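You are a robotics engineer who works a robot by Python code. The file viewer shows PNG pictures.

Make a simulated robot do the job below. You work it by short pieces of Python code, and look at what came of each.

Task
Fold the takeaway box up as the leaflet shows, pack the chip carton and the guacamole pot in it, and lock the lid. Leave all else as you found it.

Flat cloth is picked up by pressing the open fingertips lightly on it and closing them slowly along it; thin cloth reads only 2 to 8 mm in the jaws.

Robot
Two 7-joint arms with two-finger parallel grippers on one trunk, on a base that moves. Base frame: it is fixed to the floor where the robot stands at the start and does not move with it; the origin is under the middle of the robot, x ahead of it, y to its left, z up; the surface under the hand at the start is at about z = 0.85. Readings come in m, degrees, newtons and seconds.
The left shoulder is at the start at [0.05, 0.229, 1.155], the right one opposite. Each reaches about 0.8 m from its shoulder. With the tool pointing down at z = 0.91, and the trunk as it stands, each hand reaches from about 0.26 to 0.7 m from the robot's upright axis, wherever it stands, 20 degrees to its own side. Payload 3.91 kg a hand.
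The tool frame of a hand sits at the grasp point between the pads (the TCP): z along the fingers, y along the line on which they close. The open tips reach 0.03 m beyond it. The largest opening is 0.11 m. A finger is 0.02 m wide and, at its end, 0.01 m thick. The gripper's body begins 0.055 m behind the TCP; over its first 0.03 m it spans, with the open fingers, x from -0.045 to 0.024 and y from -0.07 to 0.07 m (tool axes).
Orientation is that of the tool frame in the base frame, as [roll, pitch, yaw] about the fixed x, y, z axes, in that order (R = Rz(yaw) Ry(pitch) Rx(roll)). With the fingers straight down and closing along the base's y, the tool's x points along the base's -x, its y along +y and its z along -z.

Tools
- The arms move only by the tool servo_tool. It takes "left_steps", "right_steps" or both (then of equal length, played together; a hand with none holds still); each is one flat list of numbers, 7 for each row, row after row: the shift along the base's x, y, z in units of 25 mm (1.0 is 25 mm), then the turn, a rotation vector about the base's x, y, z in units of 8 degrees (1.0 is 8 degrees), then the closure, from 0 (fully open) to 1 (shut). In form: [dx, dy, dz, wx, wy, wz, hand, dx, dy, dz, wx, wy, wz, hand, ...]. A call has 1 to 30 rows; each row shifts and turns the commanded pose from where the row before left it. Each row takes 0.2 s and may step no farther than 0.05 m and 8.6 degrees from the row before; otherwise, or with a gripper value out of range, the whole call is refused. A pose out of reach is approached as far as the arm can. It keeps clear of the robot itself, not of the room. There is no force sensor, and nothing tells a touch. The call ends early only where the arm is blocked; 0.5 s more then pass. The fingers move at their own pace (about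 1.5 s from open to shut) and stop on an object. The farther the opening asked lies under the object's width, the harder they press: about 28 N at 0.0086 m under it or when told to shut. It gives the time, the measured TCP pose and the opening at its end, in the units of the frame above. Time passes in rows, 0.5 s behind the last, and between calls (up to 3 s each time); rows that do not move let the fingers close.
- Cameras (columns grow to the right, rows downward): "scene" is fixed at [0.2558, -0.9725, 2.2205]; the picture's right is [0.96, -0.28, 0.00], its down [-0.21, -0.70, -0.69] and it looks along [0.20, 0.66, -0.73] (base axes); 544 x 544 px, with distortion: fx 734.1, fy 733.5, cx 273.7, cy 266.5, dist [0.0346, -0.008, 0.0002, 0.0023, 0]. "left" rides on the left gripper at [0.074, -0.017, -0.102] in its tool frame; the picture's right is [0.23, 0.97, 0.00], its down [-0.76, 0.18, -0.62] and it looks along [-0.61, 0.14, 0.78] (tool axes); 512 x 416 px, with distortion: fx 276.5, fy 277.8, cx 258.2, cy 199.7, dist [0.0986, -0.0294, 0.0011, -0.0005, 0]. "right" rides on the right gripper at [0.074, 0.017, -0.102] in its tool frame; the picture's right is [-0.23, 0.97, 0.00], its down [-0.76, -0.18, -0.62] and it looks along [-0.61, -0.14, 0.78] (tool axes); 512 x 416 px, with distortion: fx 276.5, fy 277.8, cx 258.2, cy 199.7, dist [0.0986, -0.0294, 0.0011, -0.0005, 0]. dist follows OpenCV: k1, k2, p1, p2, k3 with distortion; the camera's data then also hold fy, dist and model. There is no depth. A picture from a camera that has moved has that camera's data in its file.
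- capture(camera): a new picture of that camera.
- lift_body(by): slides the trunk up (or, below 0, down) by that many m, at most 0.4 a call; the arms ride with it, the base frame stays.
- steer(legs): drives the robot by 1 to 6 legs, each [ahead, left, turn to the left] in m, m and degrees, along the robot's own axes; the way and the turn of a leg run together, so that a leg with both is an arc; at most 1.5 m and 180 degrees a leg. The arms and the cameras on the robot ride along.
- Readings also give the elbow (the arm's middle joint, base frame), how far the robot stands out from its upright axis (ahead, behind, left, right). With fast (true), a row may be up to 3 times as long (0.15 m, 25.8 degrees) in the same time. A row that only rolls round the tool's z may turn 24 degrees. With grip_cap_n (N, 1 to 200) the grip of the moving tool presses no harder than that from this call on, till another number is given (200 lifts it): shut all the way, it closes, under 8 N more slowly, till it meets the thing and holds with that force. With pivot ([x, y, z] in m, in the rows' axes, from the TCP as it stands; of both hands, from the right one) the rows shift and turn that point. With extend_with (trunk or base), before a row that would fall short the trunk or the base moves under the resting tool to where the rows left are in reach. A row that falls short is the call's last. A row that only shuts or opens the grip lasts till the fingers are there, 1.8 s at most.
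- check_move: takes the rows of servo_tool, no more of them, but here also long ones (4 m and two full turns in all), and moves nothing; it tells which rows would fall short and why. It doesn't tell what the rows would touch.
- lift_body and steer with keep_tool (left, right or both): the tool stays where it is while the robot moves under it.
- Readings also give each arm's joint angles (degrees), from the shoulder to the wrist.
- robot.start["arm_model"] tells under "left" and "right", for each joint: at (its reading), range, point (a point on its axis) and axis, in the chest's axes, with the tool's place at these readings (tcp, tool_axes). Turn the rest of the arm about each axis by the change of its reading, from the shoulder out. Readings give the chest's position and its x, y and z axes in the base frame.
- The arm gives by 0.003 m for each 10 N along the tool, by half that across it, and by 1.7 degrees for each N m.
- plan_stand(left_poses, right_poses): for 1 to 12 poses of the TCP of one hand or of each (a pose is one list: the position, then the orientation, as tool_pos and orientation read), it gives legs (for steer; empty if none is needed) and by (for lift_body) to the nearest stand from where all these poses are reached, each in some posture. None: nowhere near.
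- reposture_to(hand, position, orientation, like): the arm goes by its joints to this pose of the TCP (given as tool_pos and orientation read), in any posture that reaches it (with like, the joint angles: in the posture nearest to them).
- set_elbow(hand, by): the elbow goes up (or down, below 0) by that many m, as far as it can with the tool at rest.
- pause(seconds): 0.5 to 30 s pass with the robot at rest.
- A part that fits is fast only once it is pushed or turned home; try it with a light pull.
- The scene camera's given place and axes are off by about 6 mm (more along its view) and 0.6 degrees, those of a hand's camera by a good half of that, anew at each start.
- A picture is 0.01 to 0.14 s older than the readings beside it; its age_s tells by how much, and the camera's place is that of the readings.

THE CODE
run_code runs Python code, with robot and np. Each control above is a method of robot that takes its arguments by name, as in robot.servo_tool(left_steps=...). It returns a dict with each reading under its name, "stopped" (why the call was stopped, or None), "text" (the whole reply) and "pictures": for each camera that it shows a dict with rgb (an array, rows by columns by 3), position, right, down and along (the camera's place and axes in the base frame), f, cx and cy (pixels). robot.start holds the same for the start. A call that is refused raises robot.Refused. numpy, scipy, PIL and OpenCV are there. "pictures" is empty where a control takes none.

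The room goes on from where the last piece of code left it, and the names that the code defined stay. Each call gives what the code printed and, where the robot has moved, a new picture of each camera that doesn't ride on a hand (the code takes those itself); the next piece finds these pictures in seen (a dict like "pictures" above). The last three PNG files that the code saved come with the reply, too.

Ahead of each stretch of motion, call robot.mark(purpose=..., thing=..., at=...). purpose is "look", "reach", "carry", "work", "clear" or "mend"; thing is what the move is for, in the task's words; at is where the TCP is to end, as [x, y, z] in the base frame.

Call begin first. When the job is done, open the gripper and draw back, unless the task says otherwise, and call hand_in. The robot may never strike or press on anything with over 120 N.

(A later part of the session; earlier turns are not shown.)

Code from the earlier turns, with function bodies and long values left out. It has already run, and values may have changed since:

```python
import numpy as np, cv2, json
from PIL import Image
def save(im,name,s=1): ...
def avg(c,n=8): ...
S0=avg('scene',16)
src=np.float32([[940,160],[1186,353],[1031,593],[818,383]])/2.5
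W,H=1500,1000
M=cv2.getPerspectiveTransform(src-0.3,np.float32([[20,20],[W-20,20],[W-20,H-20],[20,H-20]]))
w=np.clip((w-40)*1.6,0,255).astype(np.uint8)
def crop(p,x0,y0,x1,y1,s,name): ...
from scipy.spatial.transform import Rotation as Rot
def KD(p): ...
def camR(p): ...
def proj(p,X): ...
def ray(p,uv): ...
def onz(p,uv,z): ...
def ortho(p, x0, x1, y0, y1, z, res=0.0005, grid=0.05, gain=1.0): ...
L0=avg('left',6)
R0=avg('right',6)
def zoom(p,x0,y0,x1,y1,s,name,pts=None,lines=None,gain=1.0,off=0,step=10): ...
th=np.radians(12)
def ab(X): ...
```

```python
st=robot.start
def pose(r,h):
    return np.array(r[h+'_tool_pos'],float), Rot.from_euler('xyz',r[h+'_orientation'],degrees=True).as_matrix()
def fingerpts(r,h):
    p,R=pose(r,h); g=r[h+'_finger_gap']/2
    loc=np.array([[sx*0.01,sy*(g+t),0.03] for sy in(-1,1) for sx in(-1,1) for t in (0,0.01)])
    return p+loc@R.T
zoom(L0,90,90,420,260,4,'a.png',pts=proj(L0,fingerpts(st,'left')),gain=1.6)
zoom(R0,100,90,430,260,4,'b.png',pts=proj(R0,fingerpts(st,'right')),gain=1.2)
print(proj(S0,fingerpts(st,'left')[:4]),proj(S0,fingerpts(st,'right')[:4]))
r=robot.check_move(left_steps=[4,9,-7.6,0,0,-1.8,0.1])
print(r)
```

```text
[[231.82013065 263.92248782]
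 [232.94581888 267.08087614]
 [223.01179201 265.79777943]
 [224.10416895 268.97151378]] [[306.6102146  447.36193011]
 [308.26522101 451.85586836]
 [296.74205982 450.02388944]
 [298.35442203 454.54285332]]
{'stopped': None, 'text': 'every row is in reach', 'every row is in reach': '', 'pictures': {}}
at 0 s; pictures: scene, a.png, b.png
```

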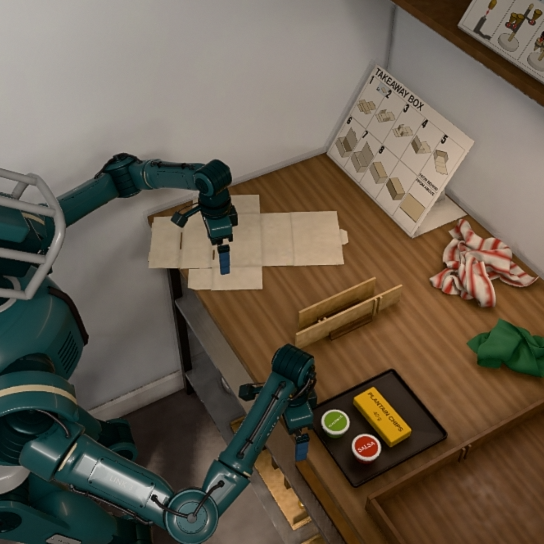

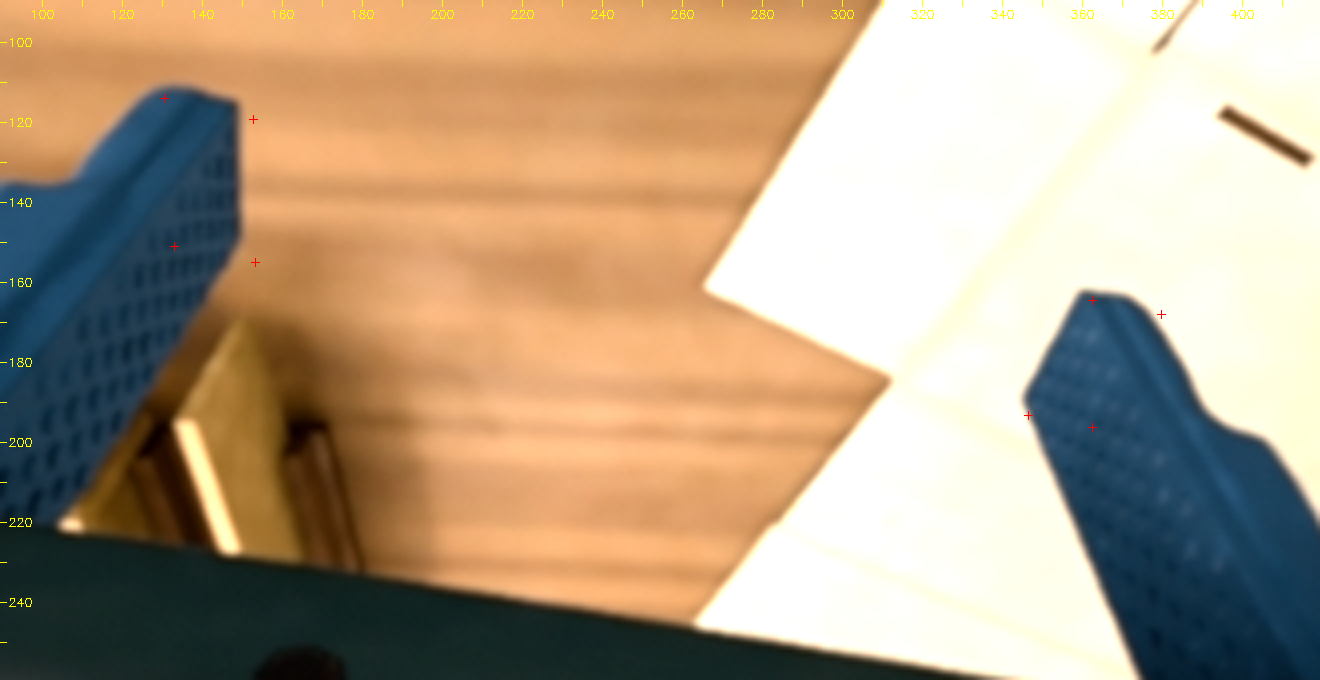

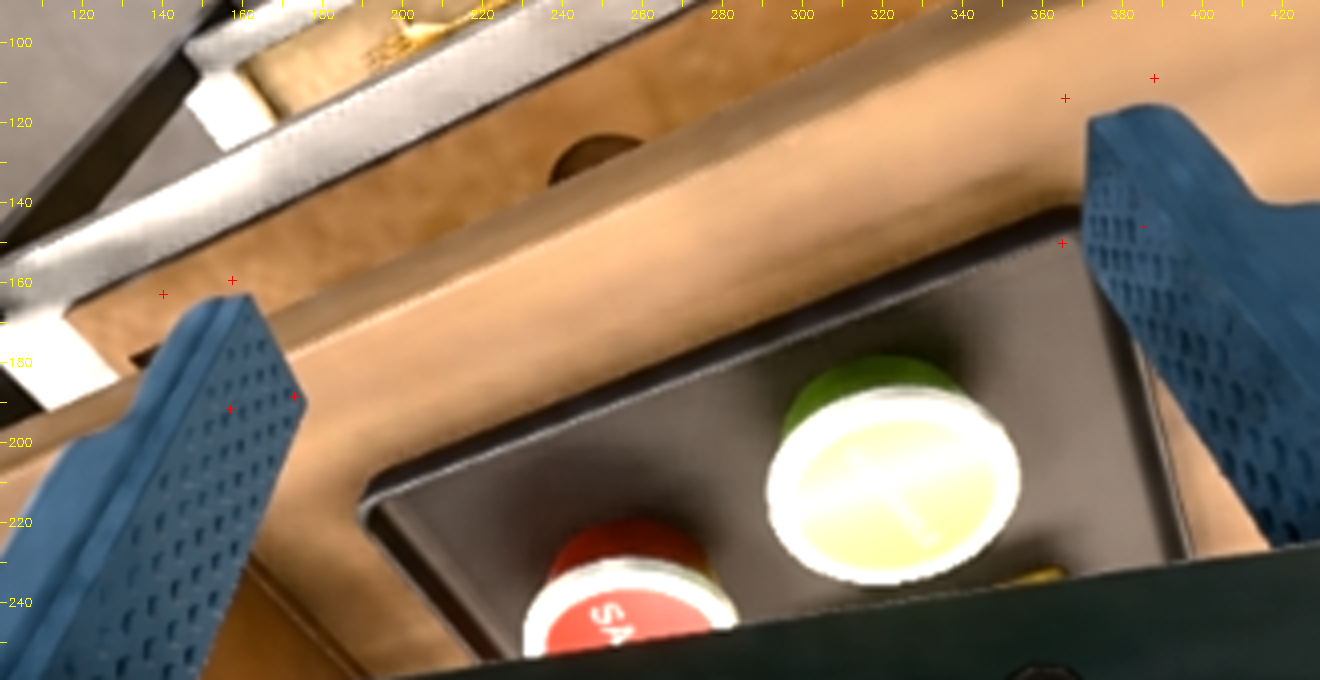

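```python
from scipy.optimize import least_squares
CAL={'scene':np.zeros(6),'left':np.zeros(6),'right':np.zeros(6)}
def corr(p,cal=None):
    cal=CAL if cal is None else cal
    c=cal[p['name']]; R=camR(p); q=dict(p)
    q['position']=p['position']+c[:3]@R
    R2=Rot.from_rotvec(c[3:]).as_matrix()@R
    q['right'],q['down'],q['along']=R2
    return q
S0['name']='scene';L0['name']='left';R0['name']='right'
FING=[] # (pic, reading, hand, (sx,sy,t), uv, sigma)
for uv,sx,sy in [((149.3,115),1,-1),((150,149.5),-1,-1),((359.5,162),1,1),((345.2,189.5),-1,1)]: FING.append((L0,st,'left',(sx,sy,0),uv,0.7))
for uv,sx,sy in [((161.3,163),1,-1),((176.3,190.5),-1,-1),((371.3,119),1,1),((370.3,153.5),-1,1)]: FING.append((R0,st,'right',(sx,sy,0),uv,0.7))
FING.append((S0,st,'left',(0,-1,0.009),(224.4,273.4),0.6)); FING.append((S0,st,'right',(0,-1,0.009),(300.6,460.1),0.6))
OBS=[] # (pic, id, uv, sigma)
for k,a,b in [('rb',(265.3,161.0),(261.9,288.6)),('rf',(323.5,68.2),(210.6,289.7)),('rj',(312.7,184.6),(261.7,265.6)),('s1',(405.8,123.6),(213.1,254.3)),('lb',(454.5,249.2),(258.6,194.2))]:
    OBS.append((L0,k,a,0.7));OBS.append((S0,k,b,0.5))
OBS.append((R0,'g',(323,211),1.5));OBS.append((S0,'g',(335.2,421.4),0.5))
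OBS.append((R0,'tc',(190,215.5),2));OBS.append((S0,'tc',(354.5,486),1))
FLAT={'rb','rf','rj','s1','lb'}
def bundle(zprior=(0.852,0.02),verbose=True):
    ids=sorted({o[1] for o in OBS})
    X0=[]
    for k in ids:
        o=[o for o in OBS if o[1]==k][0]; X0.append(onz(o[0],o[2],0.855)[0])
    x0=np.r_[np.zeros(18),0.0095,0.03,0.855,np.ravel(X0)]
    def res(x):
        cal={'scene':x[:6],'left':x[6:12],'right':x[12:18]}; hw,tz,zt=x[18:21]; X=dict(zip(ids,x[21:].reshape(-1,3)))
        r=[x[:6]/np.r_[.005,.005,.01,[np.radians(.5)]*3],x[6:12]/np.r_[[.002]*3,[np.radians(.3)]*3],x[12:18]/np.r_[[.002]*3,[np.radians(.3)]*3],[(hw-.0095)/.001,(tz-.03)/.0007,(zt-zprior[0])/zprior[1]]]
        for p,rd,h,(sx,sy,t),uv,s in FING:
            P_,R_=pose(rd,h); Xf=P_+R_@np.array([sx*hw,sy*(rd[h+'_finger_gap']/2+t),tz])
            r.append((proj(corr(p,cal),Xf)[0]-uv)/s)
        for p,k,uv,s in OBS: r.append((proj(corr(p,cal),X[k])[0]-uv)/s)
        r.append([(X[k][2]-zt)/0.0005 for k in ids if k in FLAT])
        return np.concatenate(r)
    s=least_squares(res,x0,x_scale=0.001); x=s.x
    cov=np.linalg.inv(s.jac.T@s.jac)
    CAL.update({'scene':x[:6],'left':x[6:12],'right':x[12:18]})
    X=dict(zip(ids,x[21:].reshape(-1,3)))
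    if verbose:
        np.set_printoptions(precision=4,suppress=True,linewidth=150)
        for k in CAL: print(k,CAL[k][:3]*1000,np.degrees(CAL[k][3:]))
        print('hw,tz,zt',x[18:21],np.sqrt(np.diag(cov))[18:21],'cost',s.cost,len(s.fun)-len(x)); print(X)
    return X,x[20]
XX,ZT=bundle()
Lc,Sc,Rc=corr(L0),corr(S0),corr(R0)
e=np.r_[onz(Lc,[[20,24],[120,28],[260,31.5],[340,32]],ZT-0.002),onz(Rc,[[180,176],[250,146],[330,110],[480,36]],ZT-0.002),onz(Sc,[[196,292],[255,380]],ZT-0.002)]
print(ab(e))
save(ortho(Sc,0.25,1.0,-0.45,0.7,ZT,res=0.001,grid=0.1,gain=1.3),'o1.png')
save(ortho(Lc,0.3,0.75,0.0,0.62,ZT,res=0.0005),'o2.png')
save(ortho(Rc,0.4,0.75,-0.45,0.1,ZT-0.002,res=0.0005),'o3.png')
```

```text
scene [ 0.8924 -2.5504  8.4723] [-0.3372 -0.2443 -0.2505]
left [1.2506 1.8205 0.5867] [ 0.109  -0.0851  0.2111]
right [-2.0103 -1.7096  0.7254] [-0.0057  0.0289  0.2693]
hw,tz,zt [0.0095 0.0299 0.8545] [0.0001 0.0006 0.0023] cost 5.159090450199618 32
{'g': array([ 0.6234, -0.2086,  0.8762]), 'lb': array([0.679 , 0.563 , 0.8545]), 'rb': array([0.5869, 0.2153, 0.8545]), 'rf': array([0.4632, 0.2481, 0.8545]), 'rj': array([0.6087, 0.2911, 0.8545]), 's1': array([0.4991, 0.3669, 0.8545]), 'tc': array([ 0.6143, -0.3468,  0.8574])}
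[[ 0.478  -0.1525]
 [ 0.4761 -0.0595]
 [ 0.4735  0.0776]
 [ 0.4727  0.157 ]
 [ 0.4846 -0.4501]
 [ 0.484  -0.3738]
 [ 0.4828 -0.2996]
 [ 0.4777 -0.195 ]
 [ 0.4708  0.1589]
 [ 0.4758 -0.145 ]]
at 0 s; pictures: o1.png, o2.png, o3.png
```

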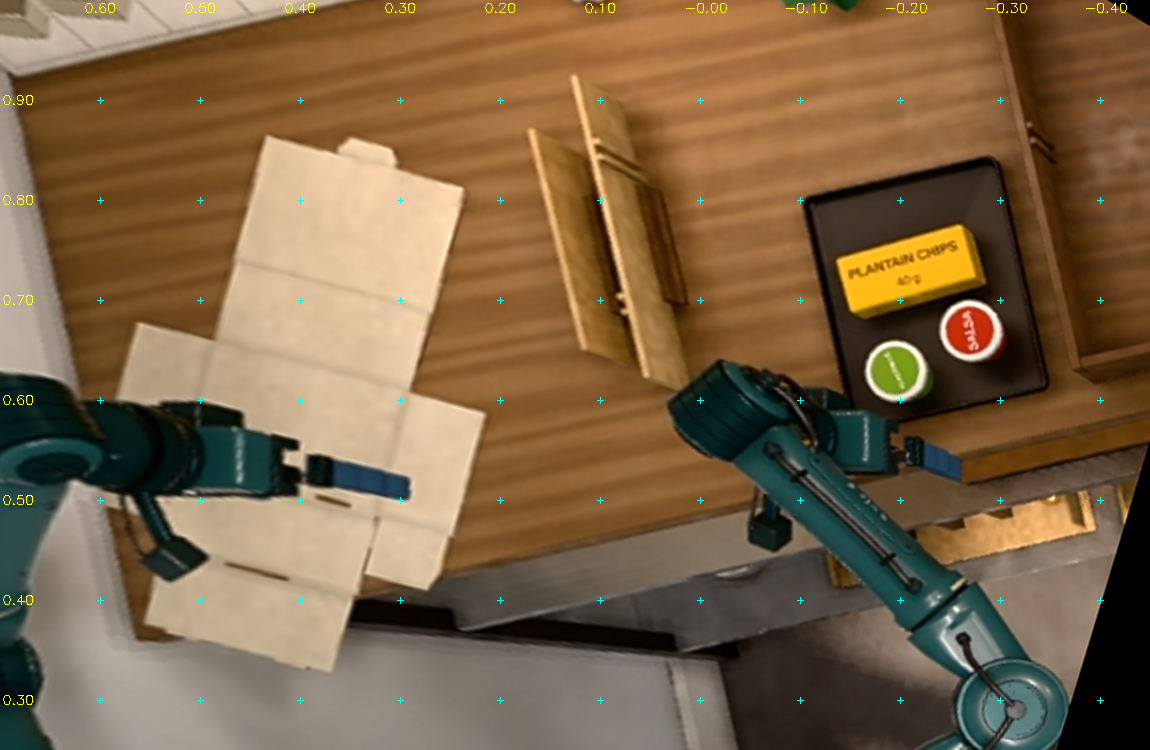

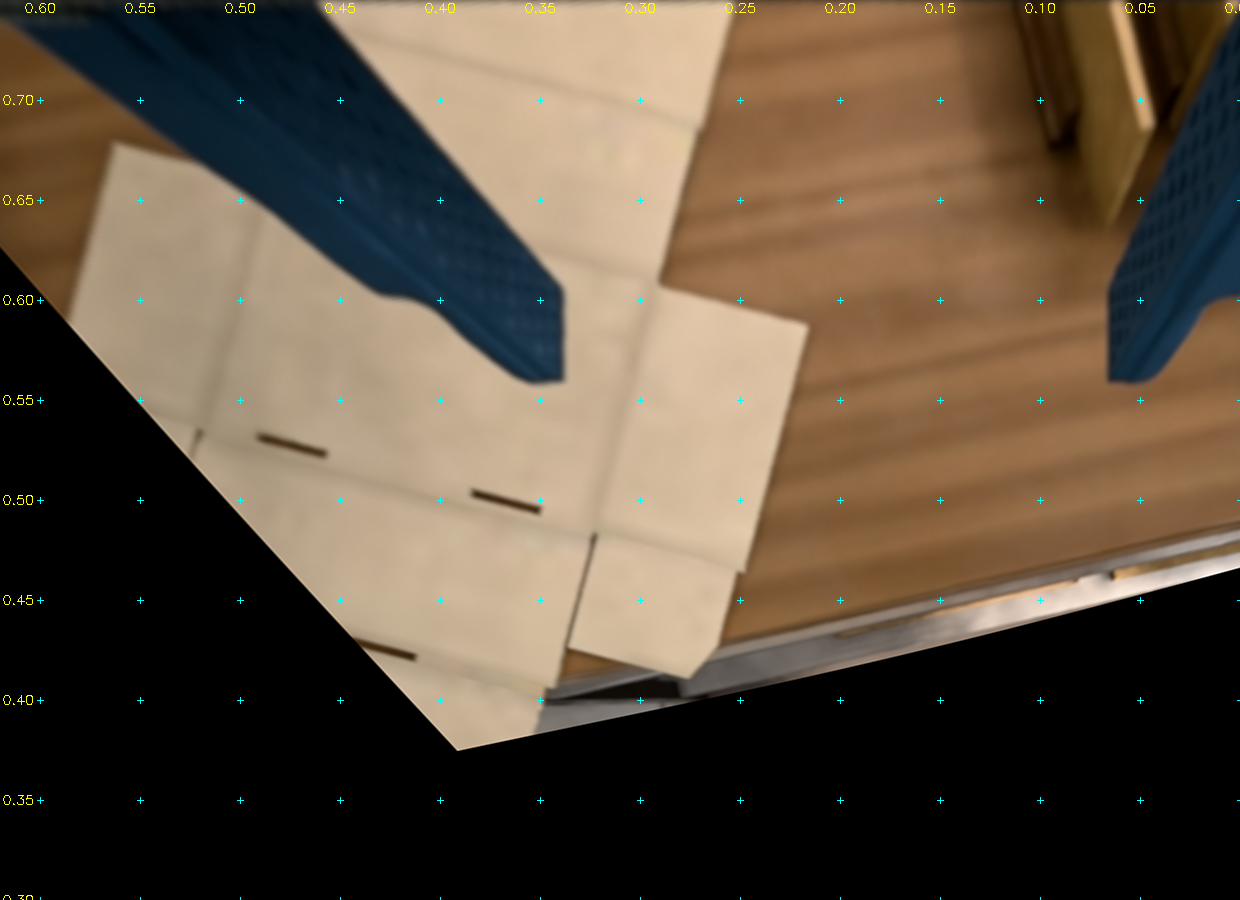

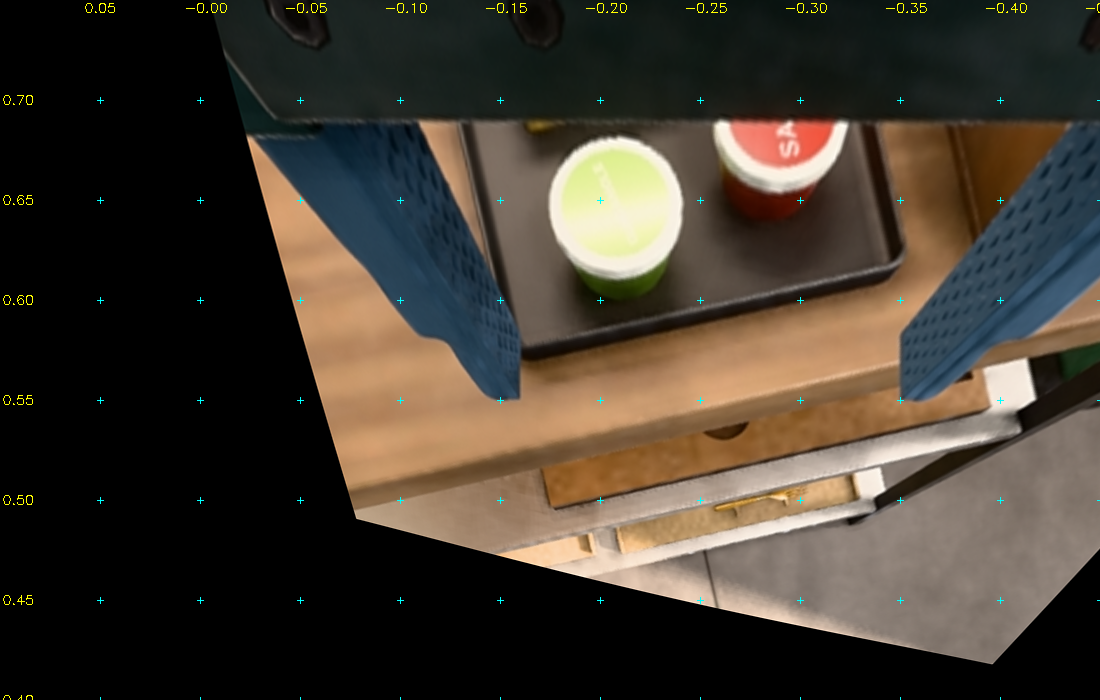

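```python
from scipy.interpolate import PchipInterpolator
th=np.radians(13.05)
def Rz(d): return Rot.from_euler('z',d,degrees=True).as_matrix()
RT=Rz(13.05)
def T2W(a,b,z): return RT@np.array([a,b,z])
print('edge',ab(e)[:,0].round(4))
print('wall floor',ab(onz(Sc,[[122,416],[183,387]],0.0)),'table left',ab(onz(Sc,[[147.5,216.5],[326,153]],0.852)))
print('rack',ab(onz(Lc,[[150,170],[169,196],[182,232]],0.853)))
for yy in (0.0,0.05):
  for uv in [(87,338),(61,400),(100,425)]:
    d=ray(Sc,uv)[0]; print(uv,Sc['position']+d*(yy-Sc['position'][1])/d[1])
AM=st['arm_model']
def fk(h,q):
    m=AM[h]; R=np.eye(3); t=np.zeros(3); pts=[];axs=[]
    for i in range(7):
        a=np.array(m['axis'][i]);a=a/np.linalg.norm(a); p=np.array(m['point'][i])
        pts.append(R@p+t); axs.append(R@a)
        Ri=Rot.from_rotvec(a*np.radians(q[i]-m['at'][i])).as_matrix()
        t=R@(p-Ri@p)+t; R=R@Ri
    return R@np.array(m['tcp'])+t, R@np.array(m['tool_axes']).T, np.array(pts),np.array(axs)
def ik(h,p,R,chest,q0,w=0.002,elb=None):
    cp,cR=chest; pl=cR.T@(p-cp); Rl=cR.T@R; rg=np.array(AM[h]['range']); q0=np.clip(q0,rg[:,0]+.01,rg[:,1]-.01)
    def f(q):
        P_,R_,pts,_=fk(h,q)
        r=[(P_-pl)*100,Rot.from_matrix(R_@Rl.T).as_rotvec()*20,(q-q0)*w*(0.05 if elb is not None else 1)]
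        if elb is not None: r.append([((cR@pts[3]+cp)[2]-elb)*2])
        return np.concatenate(r)
    s=least_squares(f,q0,bounds=(rg[:,0],rg[:,1]),x_scale=10)
    P_,R_,pts,_=fk(h,s.x)
    return s.x,np.linalg.norm(P_-pl),np.degrees(np.linalg.norm(Rot.from_matrix(R_@Rl.T).as_rotvec())),pts@cR.T+cp
def Rtool(az,p,roll=0):
    a,p=np.radians(az),np.radians(p)
    z=np.array([np.cos(p)*np.cos(a),np.cos(p)*np.sin(a),-np.sin(p)]); x=np.array([-np.sin(p)*np.cos(a),-np.sin(p)*np.sin(a),-np.cos(p)])
    return np.c_[x,np.cross(z,x),z]@Rz(roll)
BOX={'o':np.array([0.5075,0.422,ZT]),'yaw':-14.8}
def B(u,v,z,box=None): box=box or BOX; return box['o']+Rz(box['yaw'])@np.array([u,v,z])
def tip(u,v,z,az,p,roll=0,box=None):
    box=box or BOX; R=Rz(box['yaw'])@Rtool(az,p,roll); return B(u,v,z,box)-0.03*R[:,2],R
GOAL={'o':T2W(0.476-0.035,0.085,ZT),'yaw':13.05}
chest=(T2W(0.05,-0.07,1.1555),Rz(20))
def show(h,P,name,q0=None,elb=None):
    q,ep,er,pts=ik(h,P[0],P[1],chest,np.array(AM[h]['at']) if q0 is None else q0,elb=elb)
    print(name,h,q.round(0),'err %.3f %.1f'%(ep,er),'elbow',(RT.T@pts[3]).round(3),'wrist',(RT.T@pts[5]).round(3)); return q
show('left',tip(.06,.03,0,0,90),'hold0')
show('left',tip(.06,.03,0,0,90,box=GOAL),'hold1')
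show('right',tip(.0,-.165,-.03,60,50,box=GOAL),'rs0')
show('right',tip(.03,-.07,.05,60,50,box=GOAL),'rs1')
show('right',tip(.115,0,0,0,90,box=GOAL),'hold2')
show('right',tip(.115,0,0,180,75,box=GOAL),'hold2 cam back')
show('right',tip(.115,0,0,0,115,box=GOAL),'hold2 cam front')
show('left',tip(.0,.165,-.03,-50,50,box=GOAL),'ls0')
show('left',tip(.0,.165,-.03,-50,50,box=GOAL),'ls0',elb=0.92)
show('left',tip(-.1,.09,-.03,-70,50,box=GOAL),'front0',elb=0.92)
show('right',tip(-.1,-.09,-.03,80,50,box=GOAL),'front0')
show('left',tip(-.04,-.12,.03,45,60,box=GOAL),'rear')
show('left',tip(.115,0,0,180,75,box=GOAL),'hold3 cam back')
show('left',tip(.115,0,0,0,115,box=GOAL),'hold3 cam front')
```

```text
edge [0.4751 0.4749 0.4748 0.4755 0.4763 0.4771 0.4773 0.474  0.4736 0.4731]
wall floor [[0.2722 0.4745]
 [0.5078 0.4778]] table left [[0.4795 0.4682]
 [1.0577 0.4615]]
rack [[ 0.6372 -0.0801]
 [ 0.6819 -0.0634]
 [ 0.7565 -0.0566]]
(87, 338) [ 0.1683 -0.      1.0731]
(61, 400) [0.0813 0.     0.8939]
(100, 425) [0.1418 0.     0.7661]
(87, 338) [0.1636 0.05   1.0139]
(61, 400) [0.0722 0.05   0.8254]
(100, 425) [0.1357 0.05   0.691 ]
hold0 left [ 79.  17. -75.  24.  75. -85. -29.] err 0.000 0.0 elbow [0.358 0.272 1.104] wrist [0.657 0.295 1.075]
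hold1 left [ 67.  32. -74.  96.  71. -95.  53.] err 0.000 0.0 elbow [0.305 0.342 1.054] wrist [0.501 0.115 1.075]
rs0 right [ 33.  47. -63. 128.  38. -58.  19.] err 0.000 0.0 elbow [ 0.282 -0.489  0.973] wrist [ 0.37  -0.202  0.993]
rs1 right [ 49.  27. -63. 120.  43. -75.  25.] err 0.000 0.0 elbow [ 0.36  -0.389  0.975] wrist [ 0.4   -0.107  1.073]
hold2 right [ 68. -14. -64.  47.  53. -96.  60.] err 0.000 0.0 elbow [ 0.393 -0.167  1.053] wrist [0.556 0.085 1.075]
hold2 cam back right [  80.  -23.  -87.   15.   92.  -92. -135.] err 0.006 1.5 elbow [ 0.382 -0.12   1.109] wrist [0.605 0.078 1.069]
hold2 cam front right [ 80. -23. -87.  11.  98. -95.  42.] err 0.021 5.7 elbow [ 0.382 -0.12   1.107] wrist [0.618 0.061 1.063]
ls0 left [ 46.  79. -73. 111.  99. -34. -40.] err 0.000 0.0 elbow [0.095 0.469 1.106] wrist [0.35  0.358 0.993]
ls0 left [ -2.  40.   4. 111.  71. -78. -45.] err 0.000 0.0 elbow [0.059 0.366 0.92 ] wrist [0.35  0.358 0.993]
front0 left [-15.  39.   6. 127.  75. -84. -55.] err 0.000 0.0 elbow [0.005 0.355 0.92 ] wrist [0.293 0.308 0.993]
front0 right [ 35.  37. -74. 131.  38. -62.  11.] err 0.000 0.0 elbow [ 0.302 -0.441  0.947] wrist [ 0.316 -0.144  0.993]
rear left [  76.    1.  -95.  110.   59. -115.  144.] err 0.000 0.0 elbow [0.373 0.184 1.081] wrist [ 0.323 -0.113  1.075]
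hold3 cam back left [  58.  -23.   21.   45.  -31. -115.  172.] err 0.028 3.1 elbow [0.339 0.081 1.019] wrist [0.637 0.095 1.054]
hold3 cam front left [  75.    3.  -75.   37.   80. -109.   27.] err 0.000 0.0 elbow [0.371 0.197 1.079] wrist [0.649 0.085 1.054]
at 0 s; pictures: none, as the robot has not moved
```

```python
CUR={'r':st}
CMD={h:[*pose(st,h),0.0] for h in('left','right')}
def brief(r):
    if r.get('stopped'): print('STOPPED',r['stopped'])
    for h in('left','right'):
        p,R=pose(r,h); d=p-CMD[h][0]; da=np.degrees(Rot.from_matrix(R@CMD[h][1].T).as_rotvec())
        print(h,p,'dev mm',(d*1000).round(1),'deg',da.round(1),'gap',r[h+'_finger_gap'],'q',r[h+'_joint angles'],'elbowT',(RT.T@np.array(r[h+'_elbow'])).round(3))
    print('t',r['time'],'chest',r['chest position'],r['robot x, y, heading'])
def sync(r,hands=('left','right')):
    CUR['r']=r
    for h in hands: CMD[h][0],CMD[h][1]=pose(r,h)
def snap(c,n=3):
    p=avg(c,n); p['name']=c; return p
tgt=T2W(0.06,-0.07,0); v=Rz(-10)@tgt/0.995
robot.mark(purpose='reach',thing='takeaway box',at=[float(x) for x in tip(.06,.03,0,0,90)[0]])
r=robot.steer(legs=[[float(v[0]),float(v[1]),20.0]])
print(r['text']); sync(r)
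L1=snap('left');R1=snap('right');S1=snap('scene',8); r1=r
save(L1['rgb'],'l.png',2);save(R1['rgb'],'r.png',2);save(S1['rgb'],'s.png',2)
```

```text
time: 1.6
left_tool_pos: [0.4571, 0.2756, 1.076]
left_orientation: [180.0, 0.0, -159.8]
left_finger_gap: 0.1103
left_joint angles: [84.5, 36.1, -61.8, 95.0, 87.5, -115.2, 57.3]
left_elbow: [0.2289, 0.4212, 1.1377]
right_tool_pos: [0.6375, -0.1105, 0.9801]
right_orientation: [-179.9, 0.2, -160.0]
right_finger_gap: 0.1099
right_joint angles: [64.8, 38.3, -49.1, 89.5, 68.5, -113.0, 39.7]
right_elbow: [0.4804, -0.3433, 1.0602]
trunk travel left (down, up): [-0.375, 0.128]
robot x, y, heading: [0.0727, -0.0578, 19.9]
stands out: [0.559, 0.295, 0.47, 0.484]
chest position: [0.0721, -0.0548, 1.1562]
chest axes: [[0.9394, 0.3428, 0.0003], [-0.3428, 0.9394, -0.0001], [-0.0003, 0.0, 1.0]]
at 2 s; pictures: scene, l.png, r.png, s.png
```

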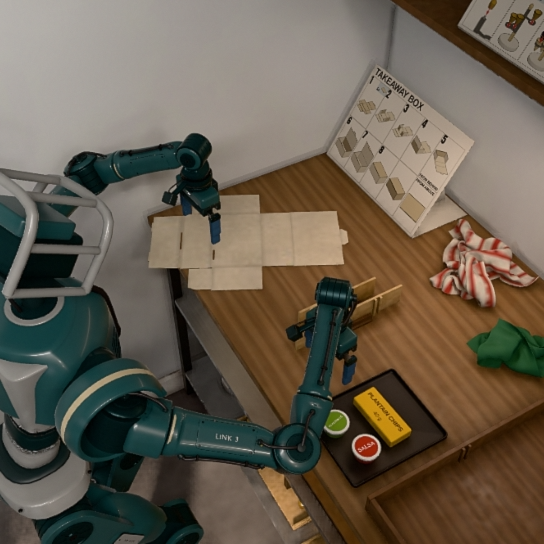

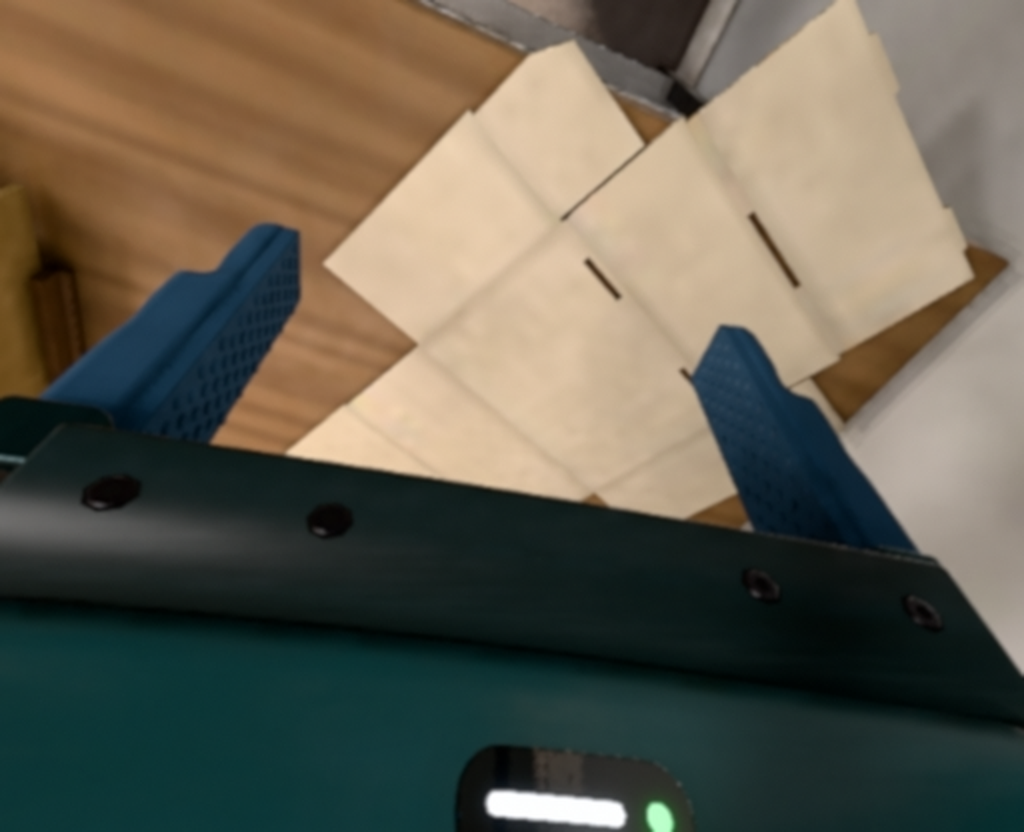

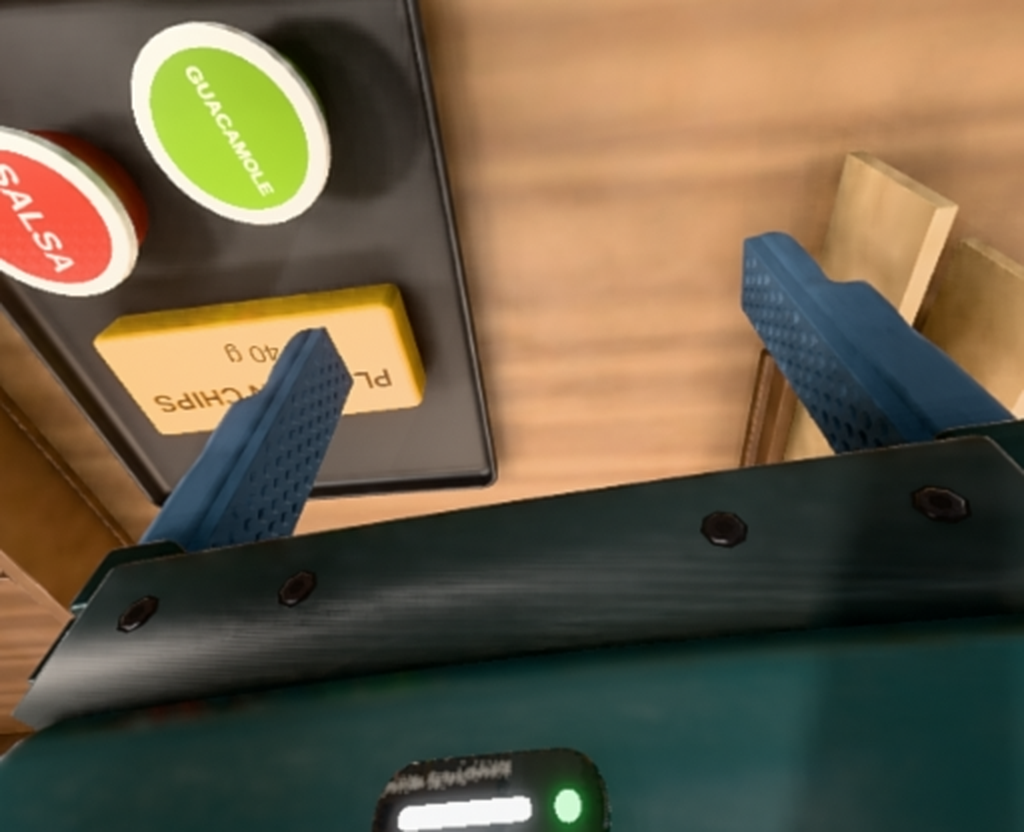

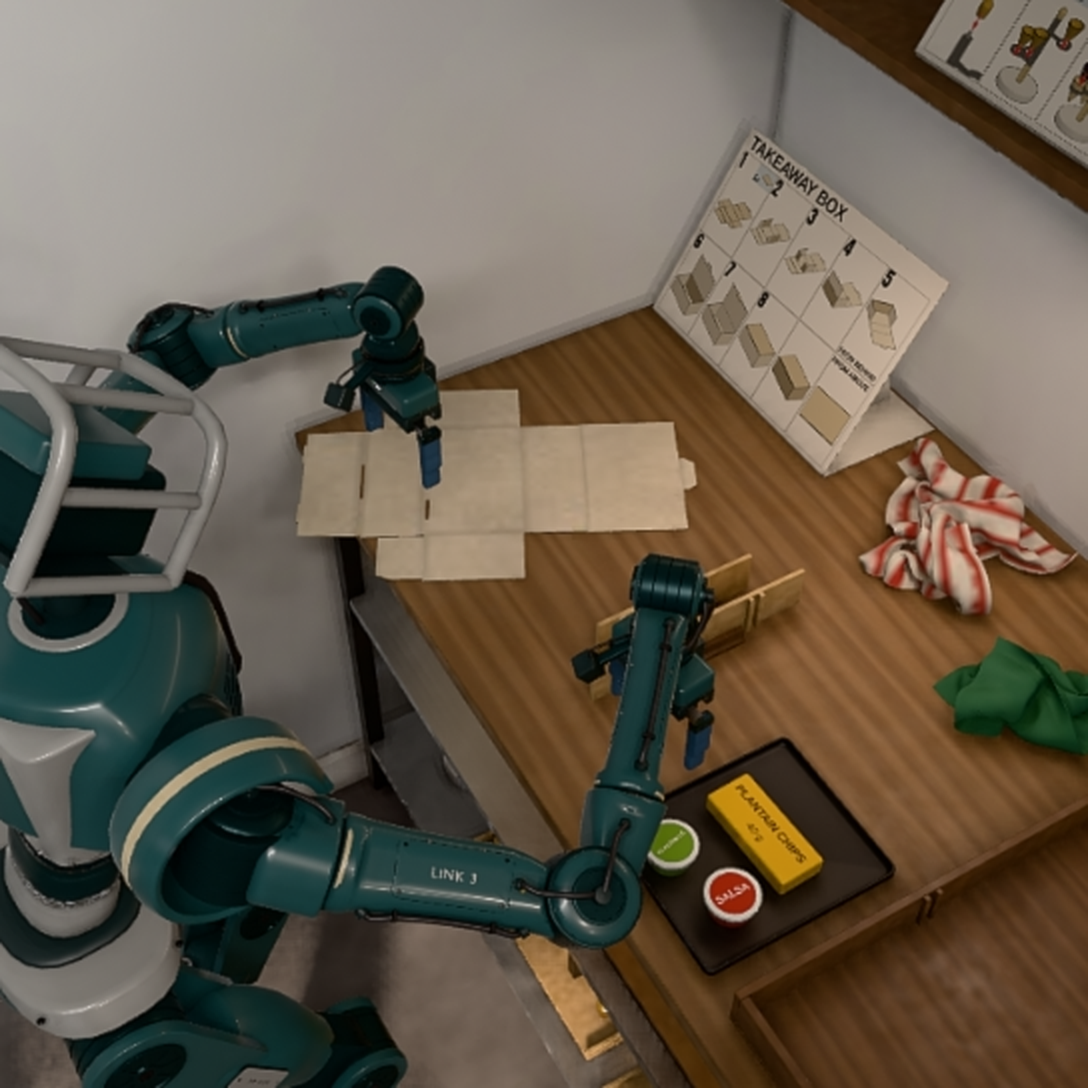

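```python
L1=snap('left',8);R1=snap('right',8)
zoom(L1,150,0,500,270,4,'a.png',gain=1.5,off=60)
zoom(R1,0,0,260,260,5,'b.png')
zoom(S1,135,185,365,305,6,'c.png',gain=2.0,off=60)
```

```text
at 2 s; pictures: a.png, b.png, c.png
```

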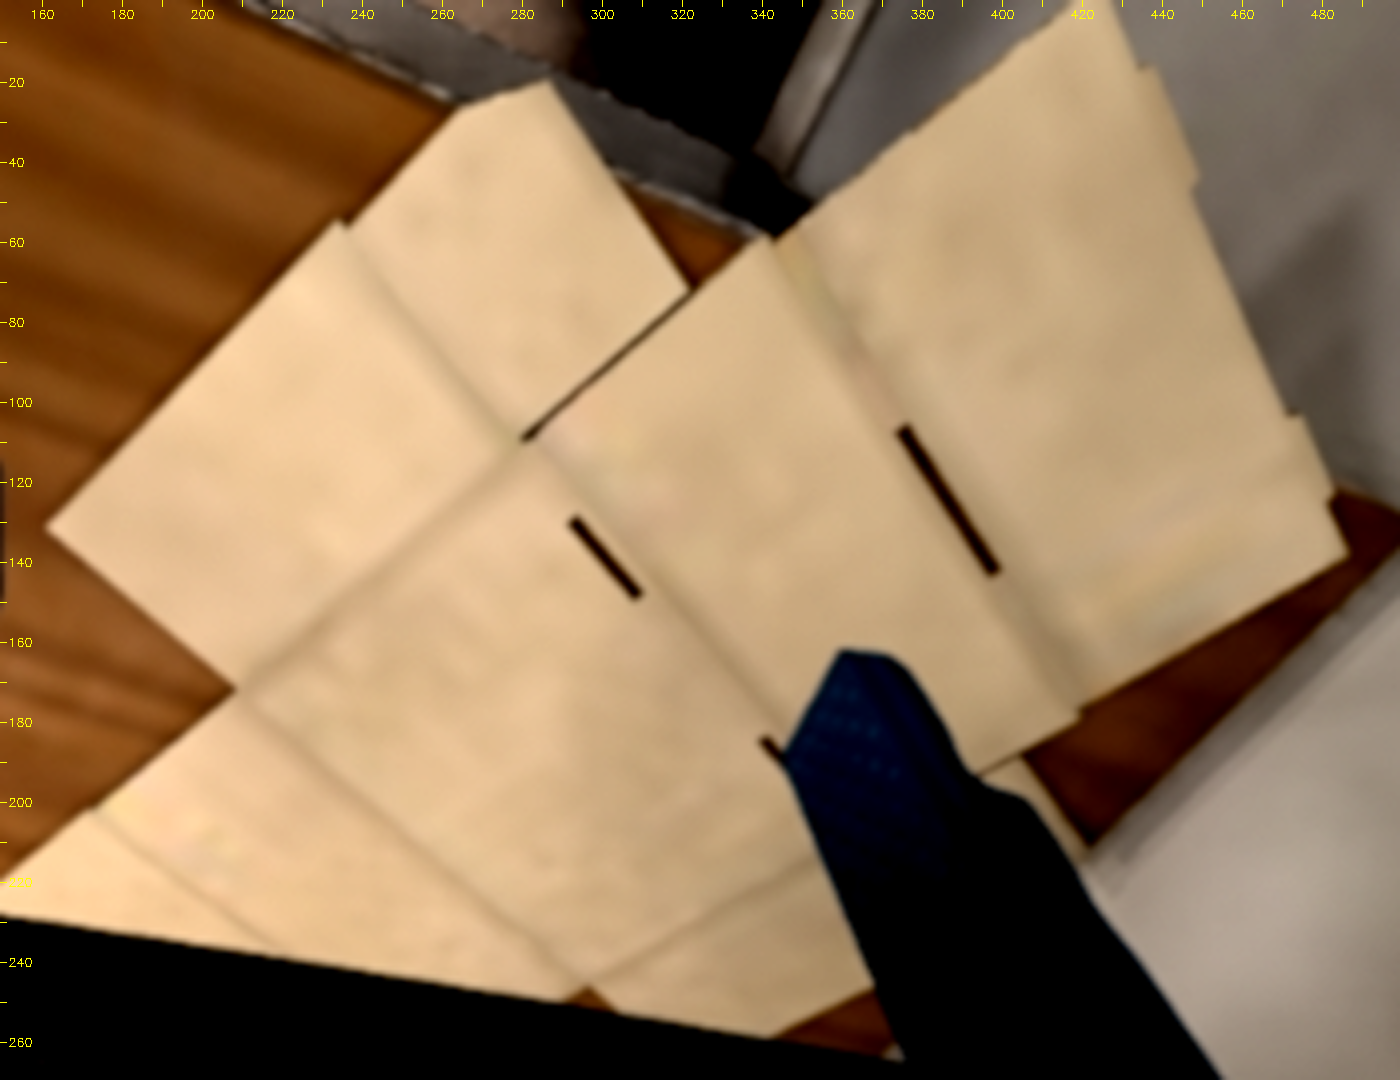

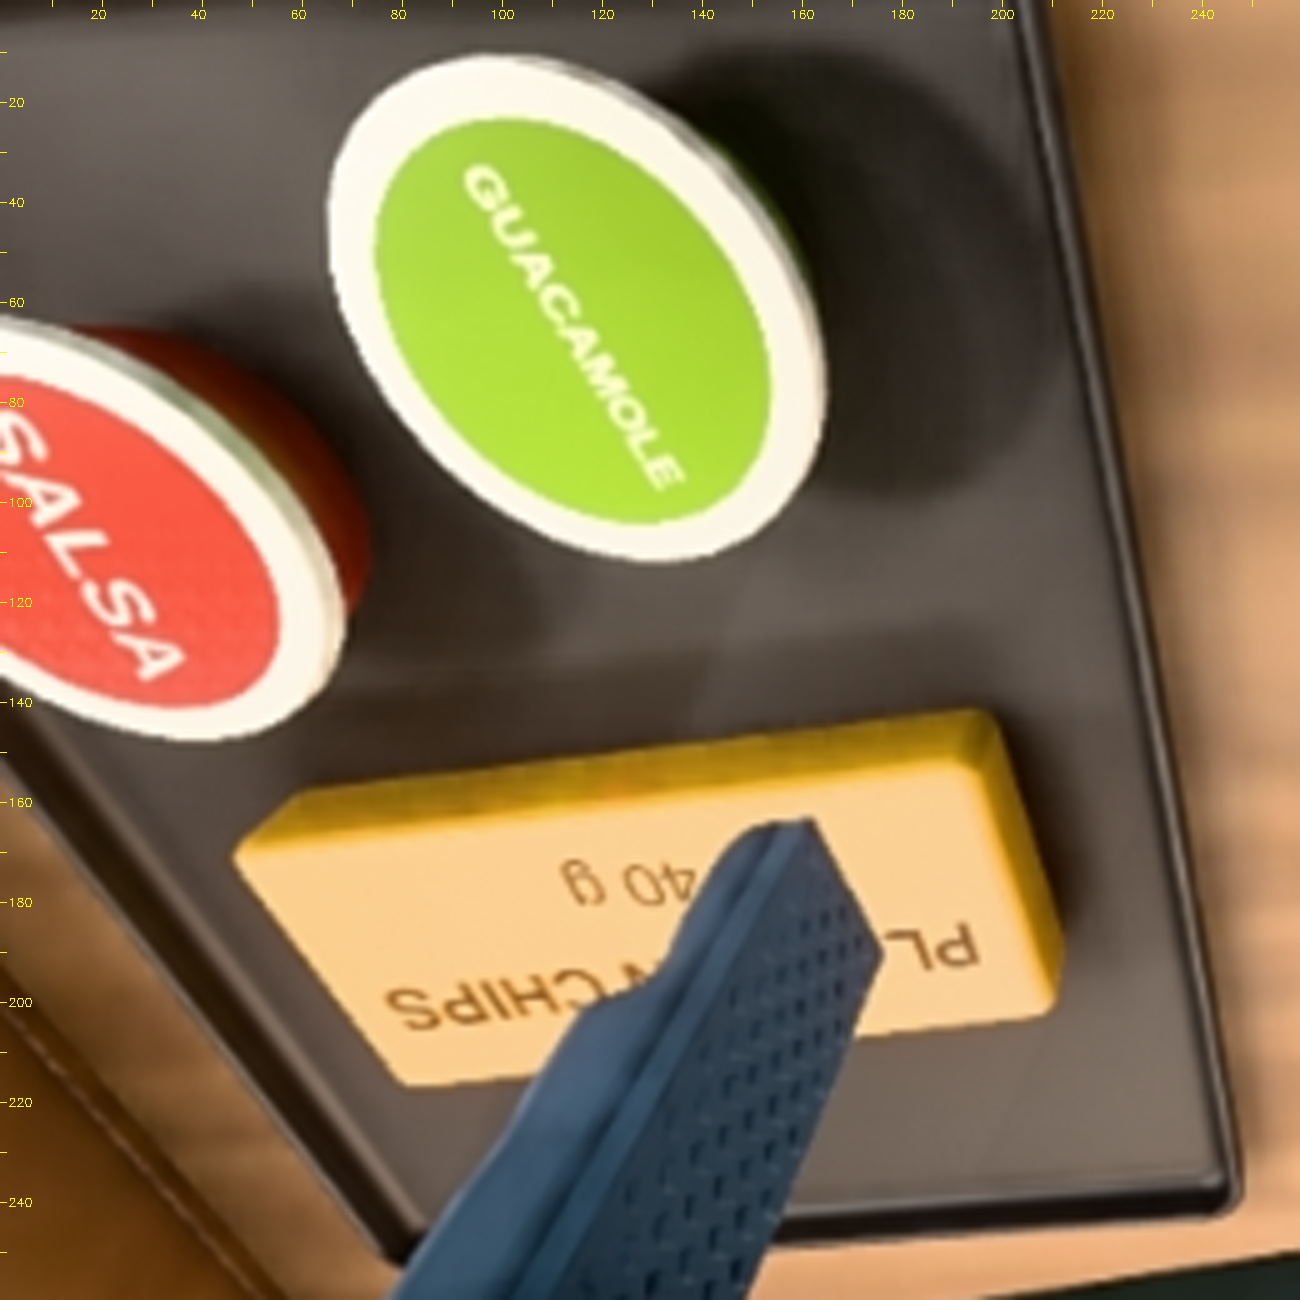

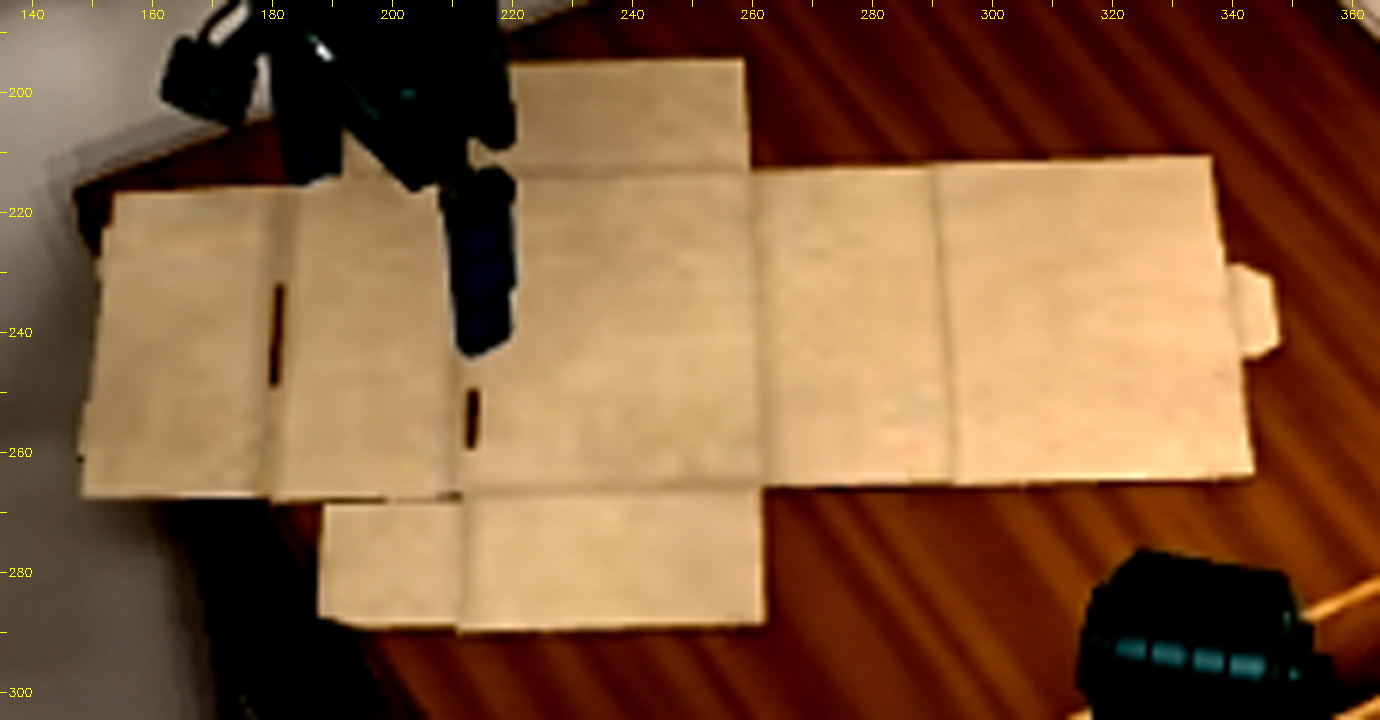

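```python
for k,a in [('rb',(160.2,131.0)),('rf',(233.8,54.0)),('rj',(208.7,171.8)),('s1',(300.8,138.7)),('e1',(286.8,18.7)),('e2',(322.5,71.8)),('sp1',(374.8,105.8)),('lj',(296.5,245.8)),('il',(486.8,138))]: OBS.append((L1,k,a,0.8))
for k,a in [('e1',(372.8,14.5)),('e2',(420.9,49.3)),('sp1',(492,61))]: OBS.append((L0,k,a,0.9))
for k,a in [('sp1',(180.1,249.0)),('lj',(259.8,213.0)),('il',(153.5,216.6))]: OBS.append((S1,k,a,0.6))
FLAT|={'e2','lj','il','sp1'}
for k,a,b in [('c1',(46,170.5),(390.3,442.6)),('c2',(80,217.3),(411.4,429.6)),('c3',(210.5,202),(372.6,385.9)),('c4',(194,152),(353.2,398.2))]:
    OBS.append((R1,k,a,1.2));OBS.append((S0,k,b,0.6))
# label centre of the pot
def label_fit(p,z,box):
    x0,y0,x1,y1=box; im=p['rgb'][y0:y1,x0:x1].astype(float); m=((im[...,1]-im[...,2])>70)&(im[...,1]>130)
    cs,_=cv2.findContours(m.astype(np.uint8),cv2.RETR_EXTERNAL,cv2.CHAIN_APPROX_NONE); c=max(cs,key=len)[:,0]+[x0,y0]
    X=onz(corr(p),c,z); A=np.c_[2*X[:,:2],np.ones(len(X))]; s=np.linalg.lstsq(A,(X[:,:2]**2).sum(1),rcond=None)[0]
    return np.r_[s[:2],z],np.sqrt(s[2]+s[0]**2+s[1]**2)
c,rr=label_fit(R1,0.878,(60,10,170,115)); OBS.append((R1,'g',tuple(proj(corr(R1),c)[0]),1.0))
XX,ZT=bundle()
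Lc,Sc,Rc=corr(L0),corr(S1),corr(R1); L1c=corr(L1)
d=XX['lb']-XX['rb']; yaw=np.degrees(np.arctan2(d[1],d[0]))-90; print(yaw)
mid=(XX['lb']+XX['rb'])/2
BOX={'o':mid-Rz(yaw)@np.array([0.130,0,0]),'yaw':yaw}; BOX['o'][2]=ZT
def toB(X,box=None): box=box or BOX; return (np.atleast_2d(X)-box['o'])@Rz(box['yaw'])
for n,uv in dict(rb=(160.2,131),rf=(233.8,54),ear_root_top=(236.5,56),ear_ch1=(264,26),ear_ch2=(286.8,18.7),ear_bot=(322.5,71.8),cut=(280.3,109.3),s1a=(292.5,129),s1b=(309,148.5),fw_r=(340.5,57.5),sp_r=(343.5,59.5),spa=(374.8,105.8),spb=(398.3,142.8),fw_l=(419.8,179.3),sp_l=(419,176.5),il=(486.8,138),t1=(481.5,125),t2=(483,122),t3=(475.3,103),t4=(439,15.5),t5=(449.3,45),rj=(208.7,171.8),lid=(172,201),crease2=(352,62),crease1=(372,108),fc=(320,152)).items(): print(n,(toB(onz(L1c,uv,ZT))[0]*1000).round(1))
for n,uv in dict(lidr=(343.7,263.6),lidl=(336.6,210.5),lc_r=(293.5,264.5),lc_l=(290,212),tg1=(342.3,244.5),tg2=(348,241.5),tg3=(346.5,231),tg4=(340,228.5),ir=(148,267.3)).items(): print(n,(toB(onz(Sc,uv,ZT))[0]*1000).round(1))
print('carton',np.linalg.norm(XX['c1']-XX['c2']),np.linalg.norm(XX['c2']-XX['c3']),np.linalg.norm(XX['c3']-XX['c4']),np.linalg.norm(XX['c4']-XX['c1']))
X=onz(Rc,[(65.3,42),(100,10.5),(164.5,78),(131,112),(90,96)],XX['g'][2]); print('pot r',np.linalg.norm(X-XX['g'],axis=1))
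```

```text
scene [ 2.9878 -3.4302  7.5212] [-0.2905 -0.1566 -0.2531]
left [0.8695 2.86   0.5928] [-0.3065 -0.227   0.1463]
right [-1.919  -1.8523  0.8016] [0.032  0.0607 0.2667]
hw,tz,zt [0.0095 0.03   0.8499] [0.0001 0.0006 0.0015] cost 14.22297183376129 57
{'c1': array([ 0.716 , -0.2855,  0.872 ]), 'c2': array([ 0.7682, -0.2715,  0.8735]), 'c3': array([ 0.7329, -0.1471,  0.8735]), 'c4': array([ 0.6824, -0.1622,  0.8701]), 'e1': array([0.4088, 0.2805, 0.8414]), 'e2': array([0.4249, 0.3404, 0.8499]), 'g': array([ 0.6224, -0.2096,  0.8772]), 'il': array([0.3748, 0.5624, 0.85  ]), 'lb': array([0.6795, 0.5673, 0.85  ]), 'lj': array([0.6598, 0.4911, 0.8499]), 'rb': array([0.5876, 0.2172, 0.85  ]), 'rf': array([0.4628, 0.2505, 0.85  ]), 'rj': array([0.609 , 0.2939, 0.8499]), 's1': array([0.4987, 0.3705, 0.8499]), 'sp1': array([0.4197, 0.4169, 0.8499]), 'tc': array([ 0.6143, -0.3471,  0.8571])}
-14.720791576205215
rb [ 130.5 -180.4    0. ]
rf [   1.  -179.9    0. ]
ear_root_top [   0.1 -176.7    0. ]
ear_ch1 [ -38.7 -176.9    0. ]
ear_ch2 [ -59.1 -166.3    0. ]
ear_bot [ -59.2 -102.8    0. ]
cut [   0.5 -102.     0. ]
s1a [  4.6 -72.5   0. ]
s1b [  4.9 -36.4   0. ]
fw_r [ -80.6 -101.6    0. ]
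sp_r [-82.  -97.8   0. ]
spa [-83.8 -30.2   0. ]
spb [-83.4  33.4   0. ]
fw_l [-80.7 106.2   0. ]
sp_l [-81.7 101.    0. ]
il [-163.8   99.1    0. ]
t1 [-164.3   76.8    0. ]
t2 [-166.7   73.9    0. ]
t3 [-167.2   43.8    0. ]
t4 [-167.4  -68.7    0. ]
t5 [-166.1  -36.4    0. ]
rj [ 130.4 -100.5    0. ]
lid [ 210.2 -102.2    0. ]
crease2 [-87.4 -89.5   0. ]
crease1 [-80.2 -30.    0. ]
fc [ -2.9 -22.4   0. ]
lidr [ 342.7 -101.4    0. ]
lidl [344.  103.2   0. ]
lc_r [213.  -99.7   0. ]
lc_l [214.6 102.1   0. ]
tg1 [346.2 -31.3   0. ]
tg2 [362.4 -20.5   0. ]
tg3 [362.7  20.    0. ]
tg4 [346.2  30.4   0. ]
ir [-161.5  -95.3    0. ]
carton 0.054083116689465714 0.12926677524571706 0.05279331781383564 0.12782208917787669
pot r [0.0291 0.0301 0.0308 0.0294 0.0303]
at 2 s; pictures: none, as the robot has not moved
```

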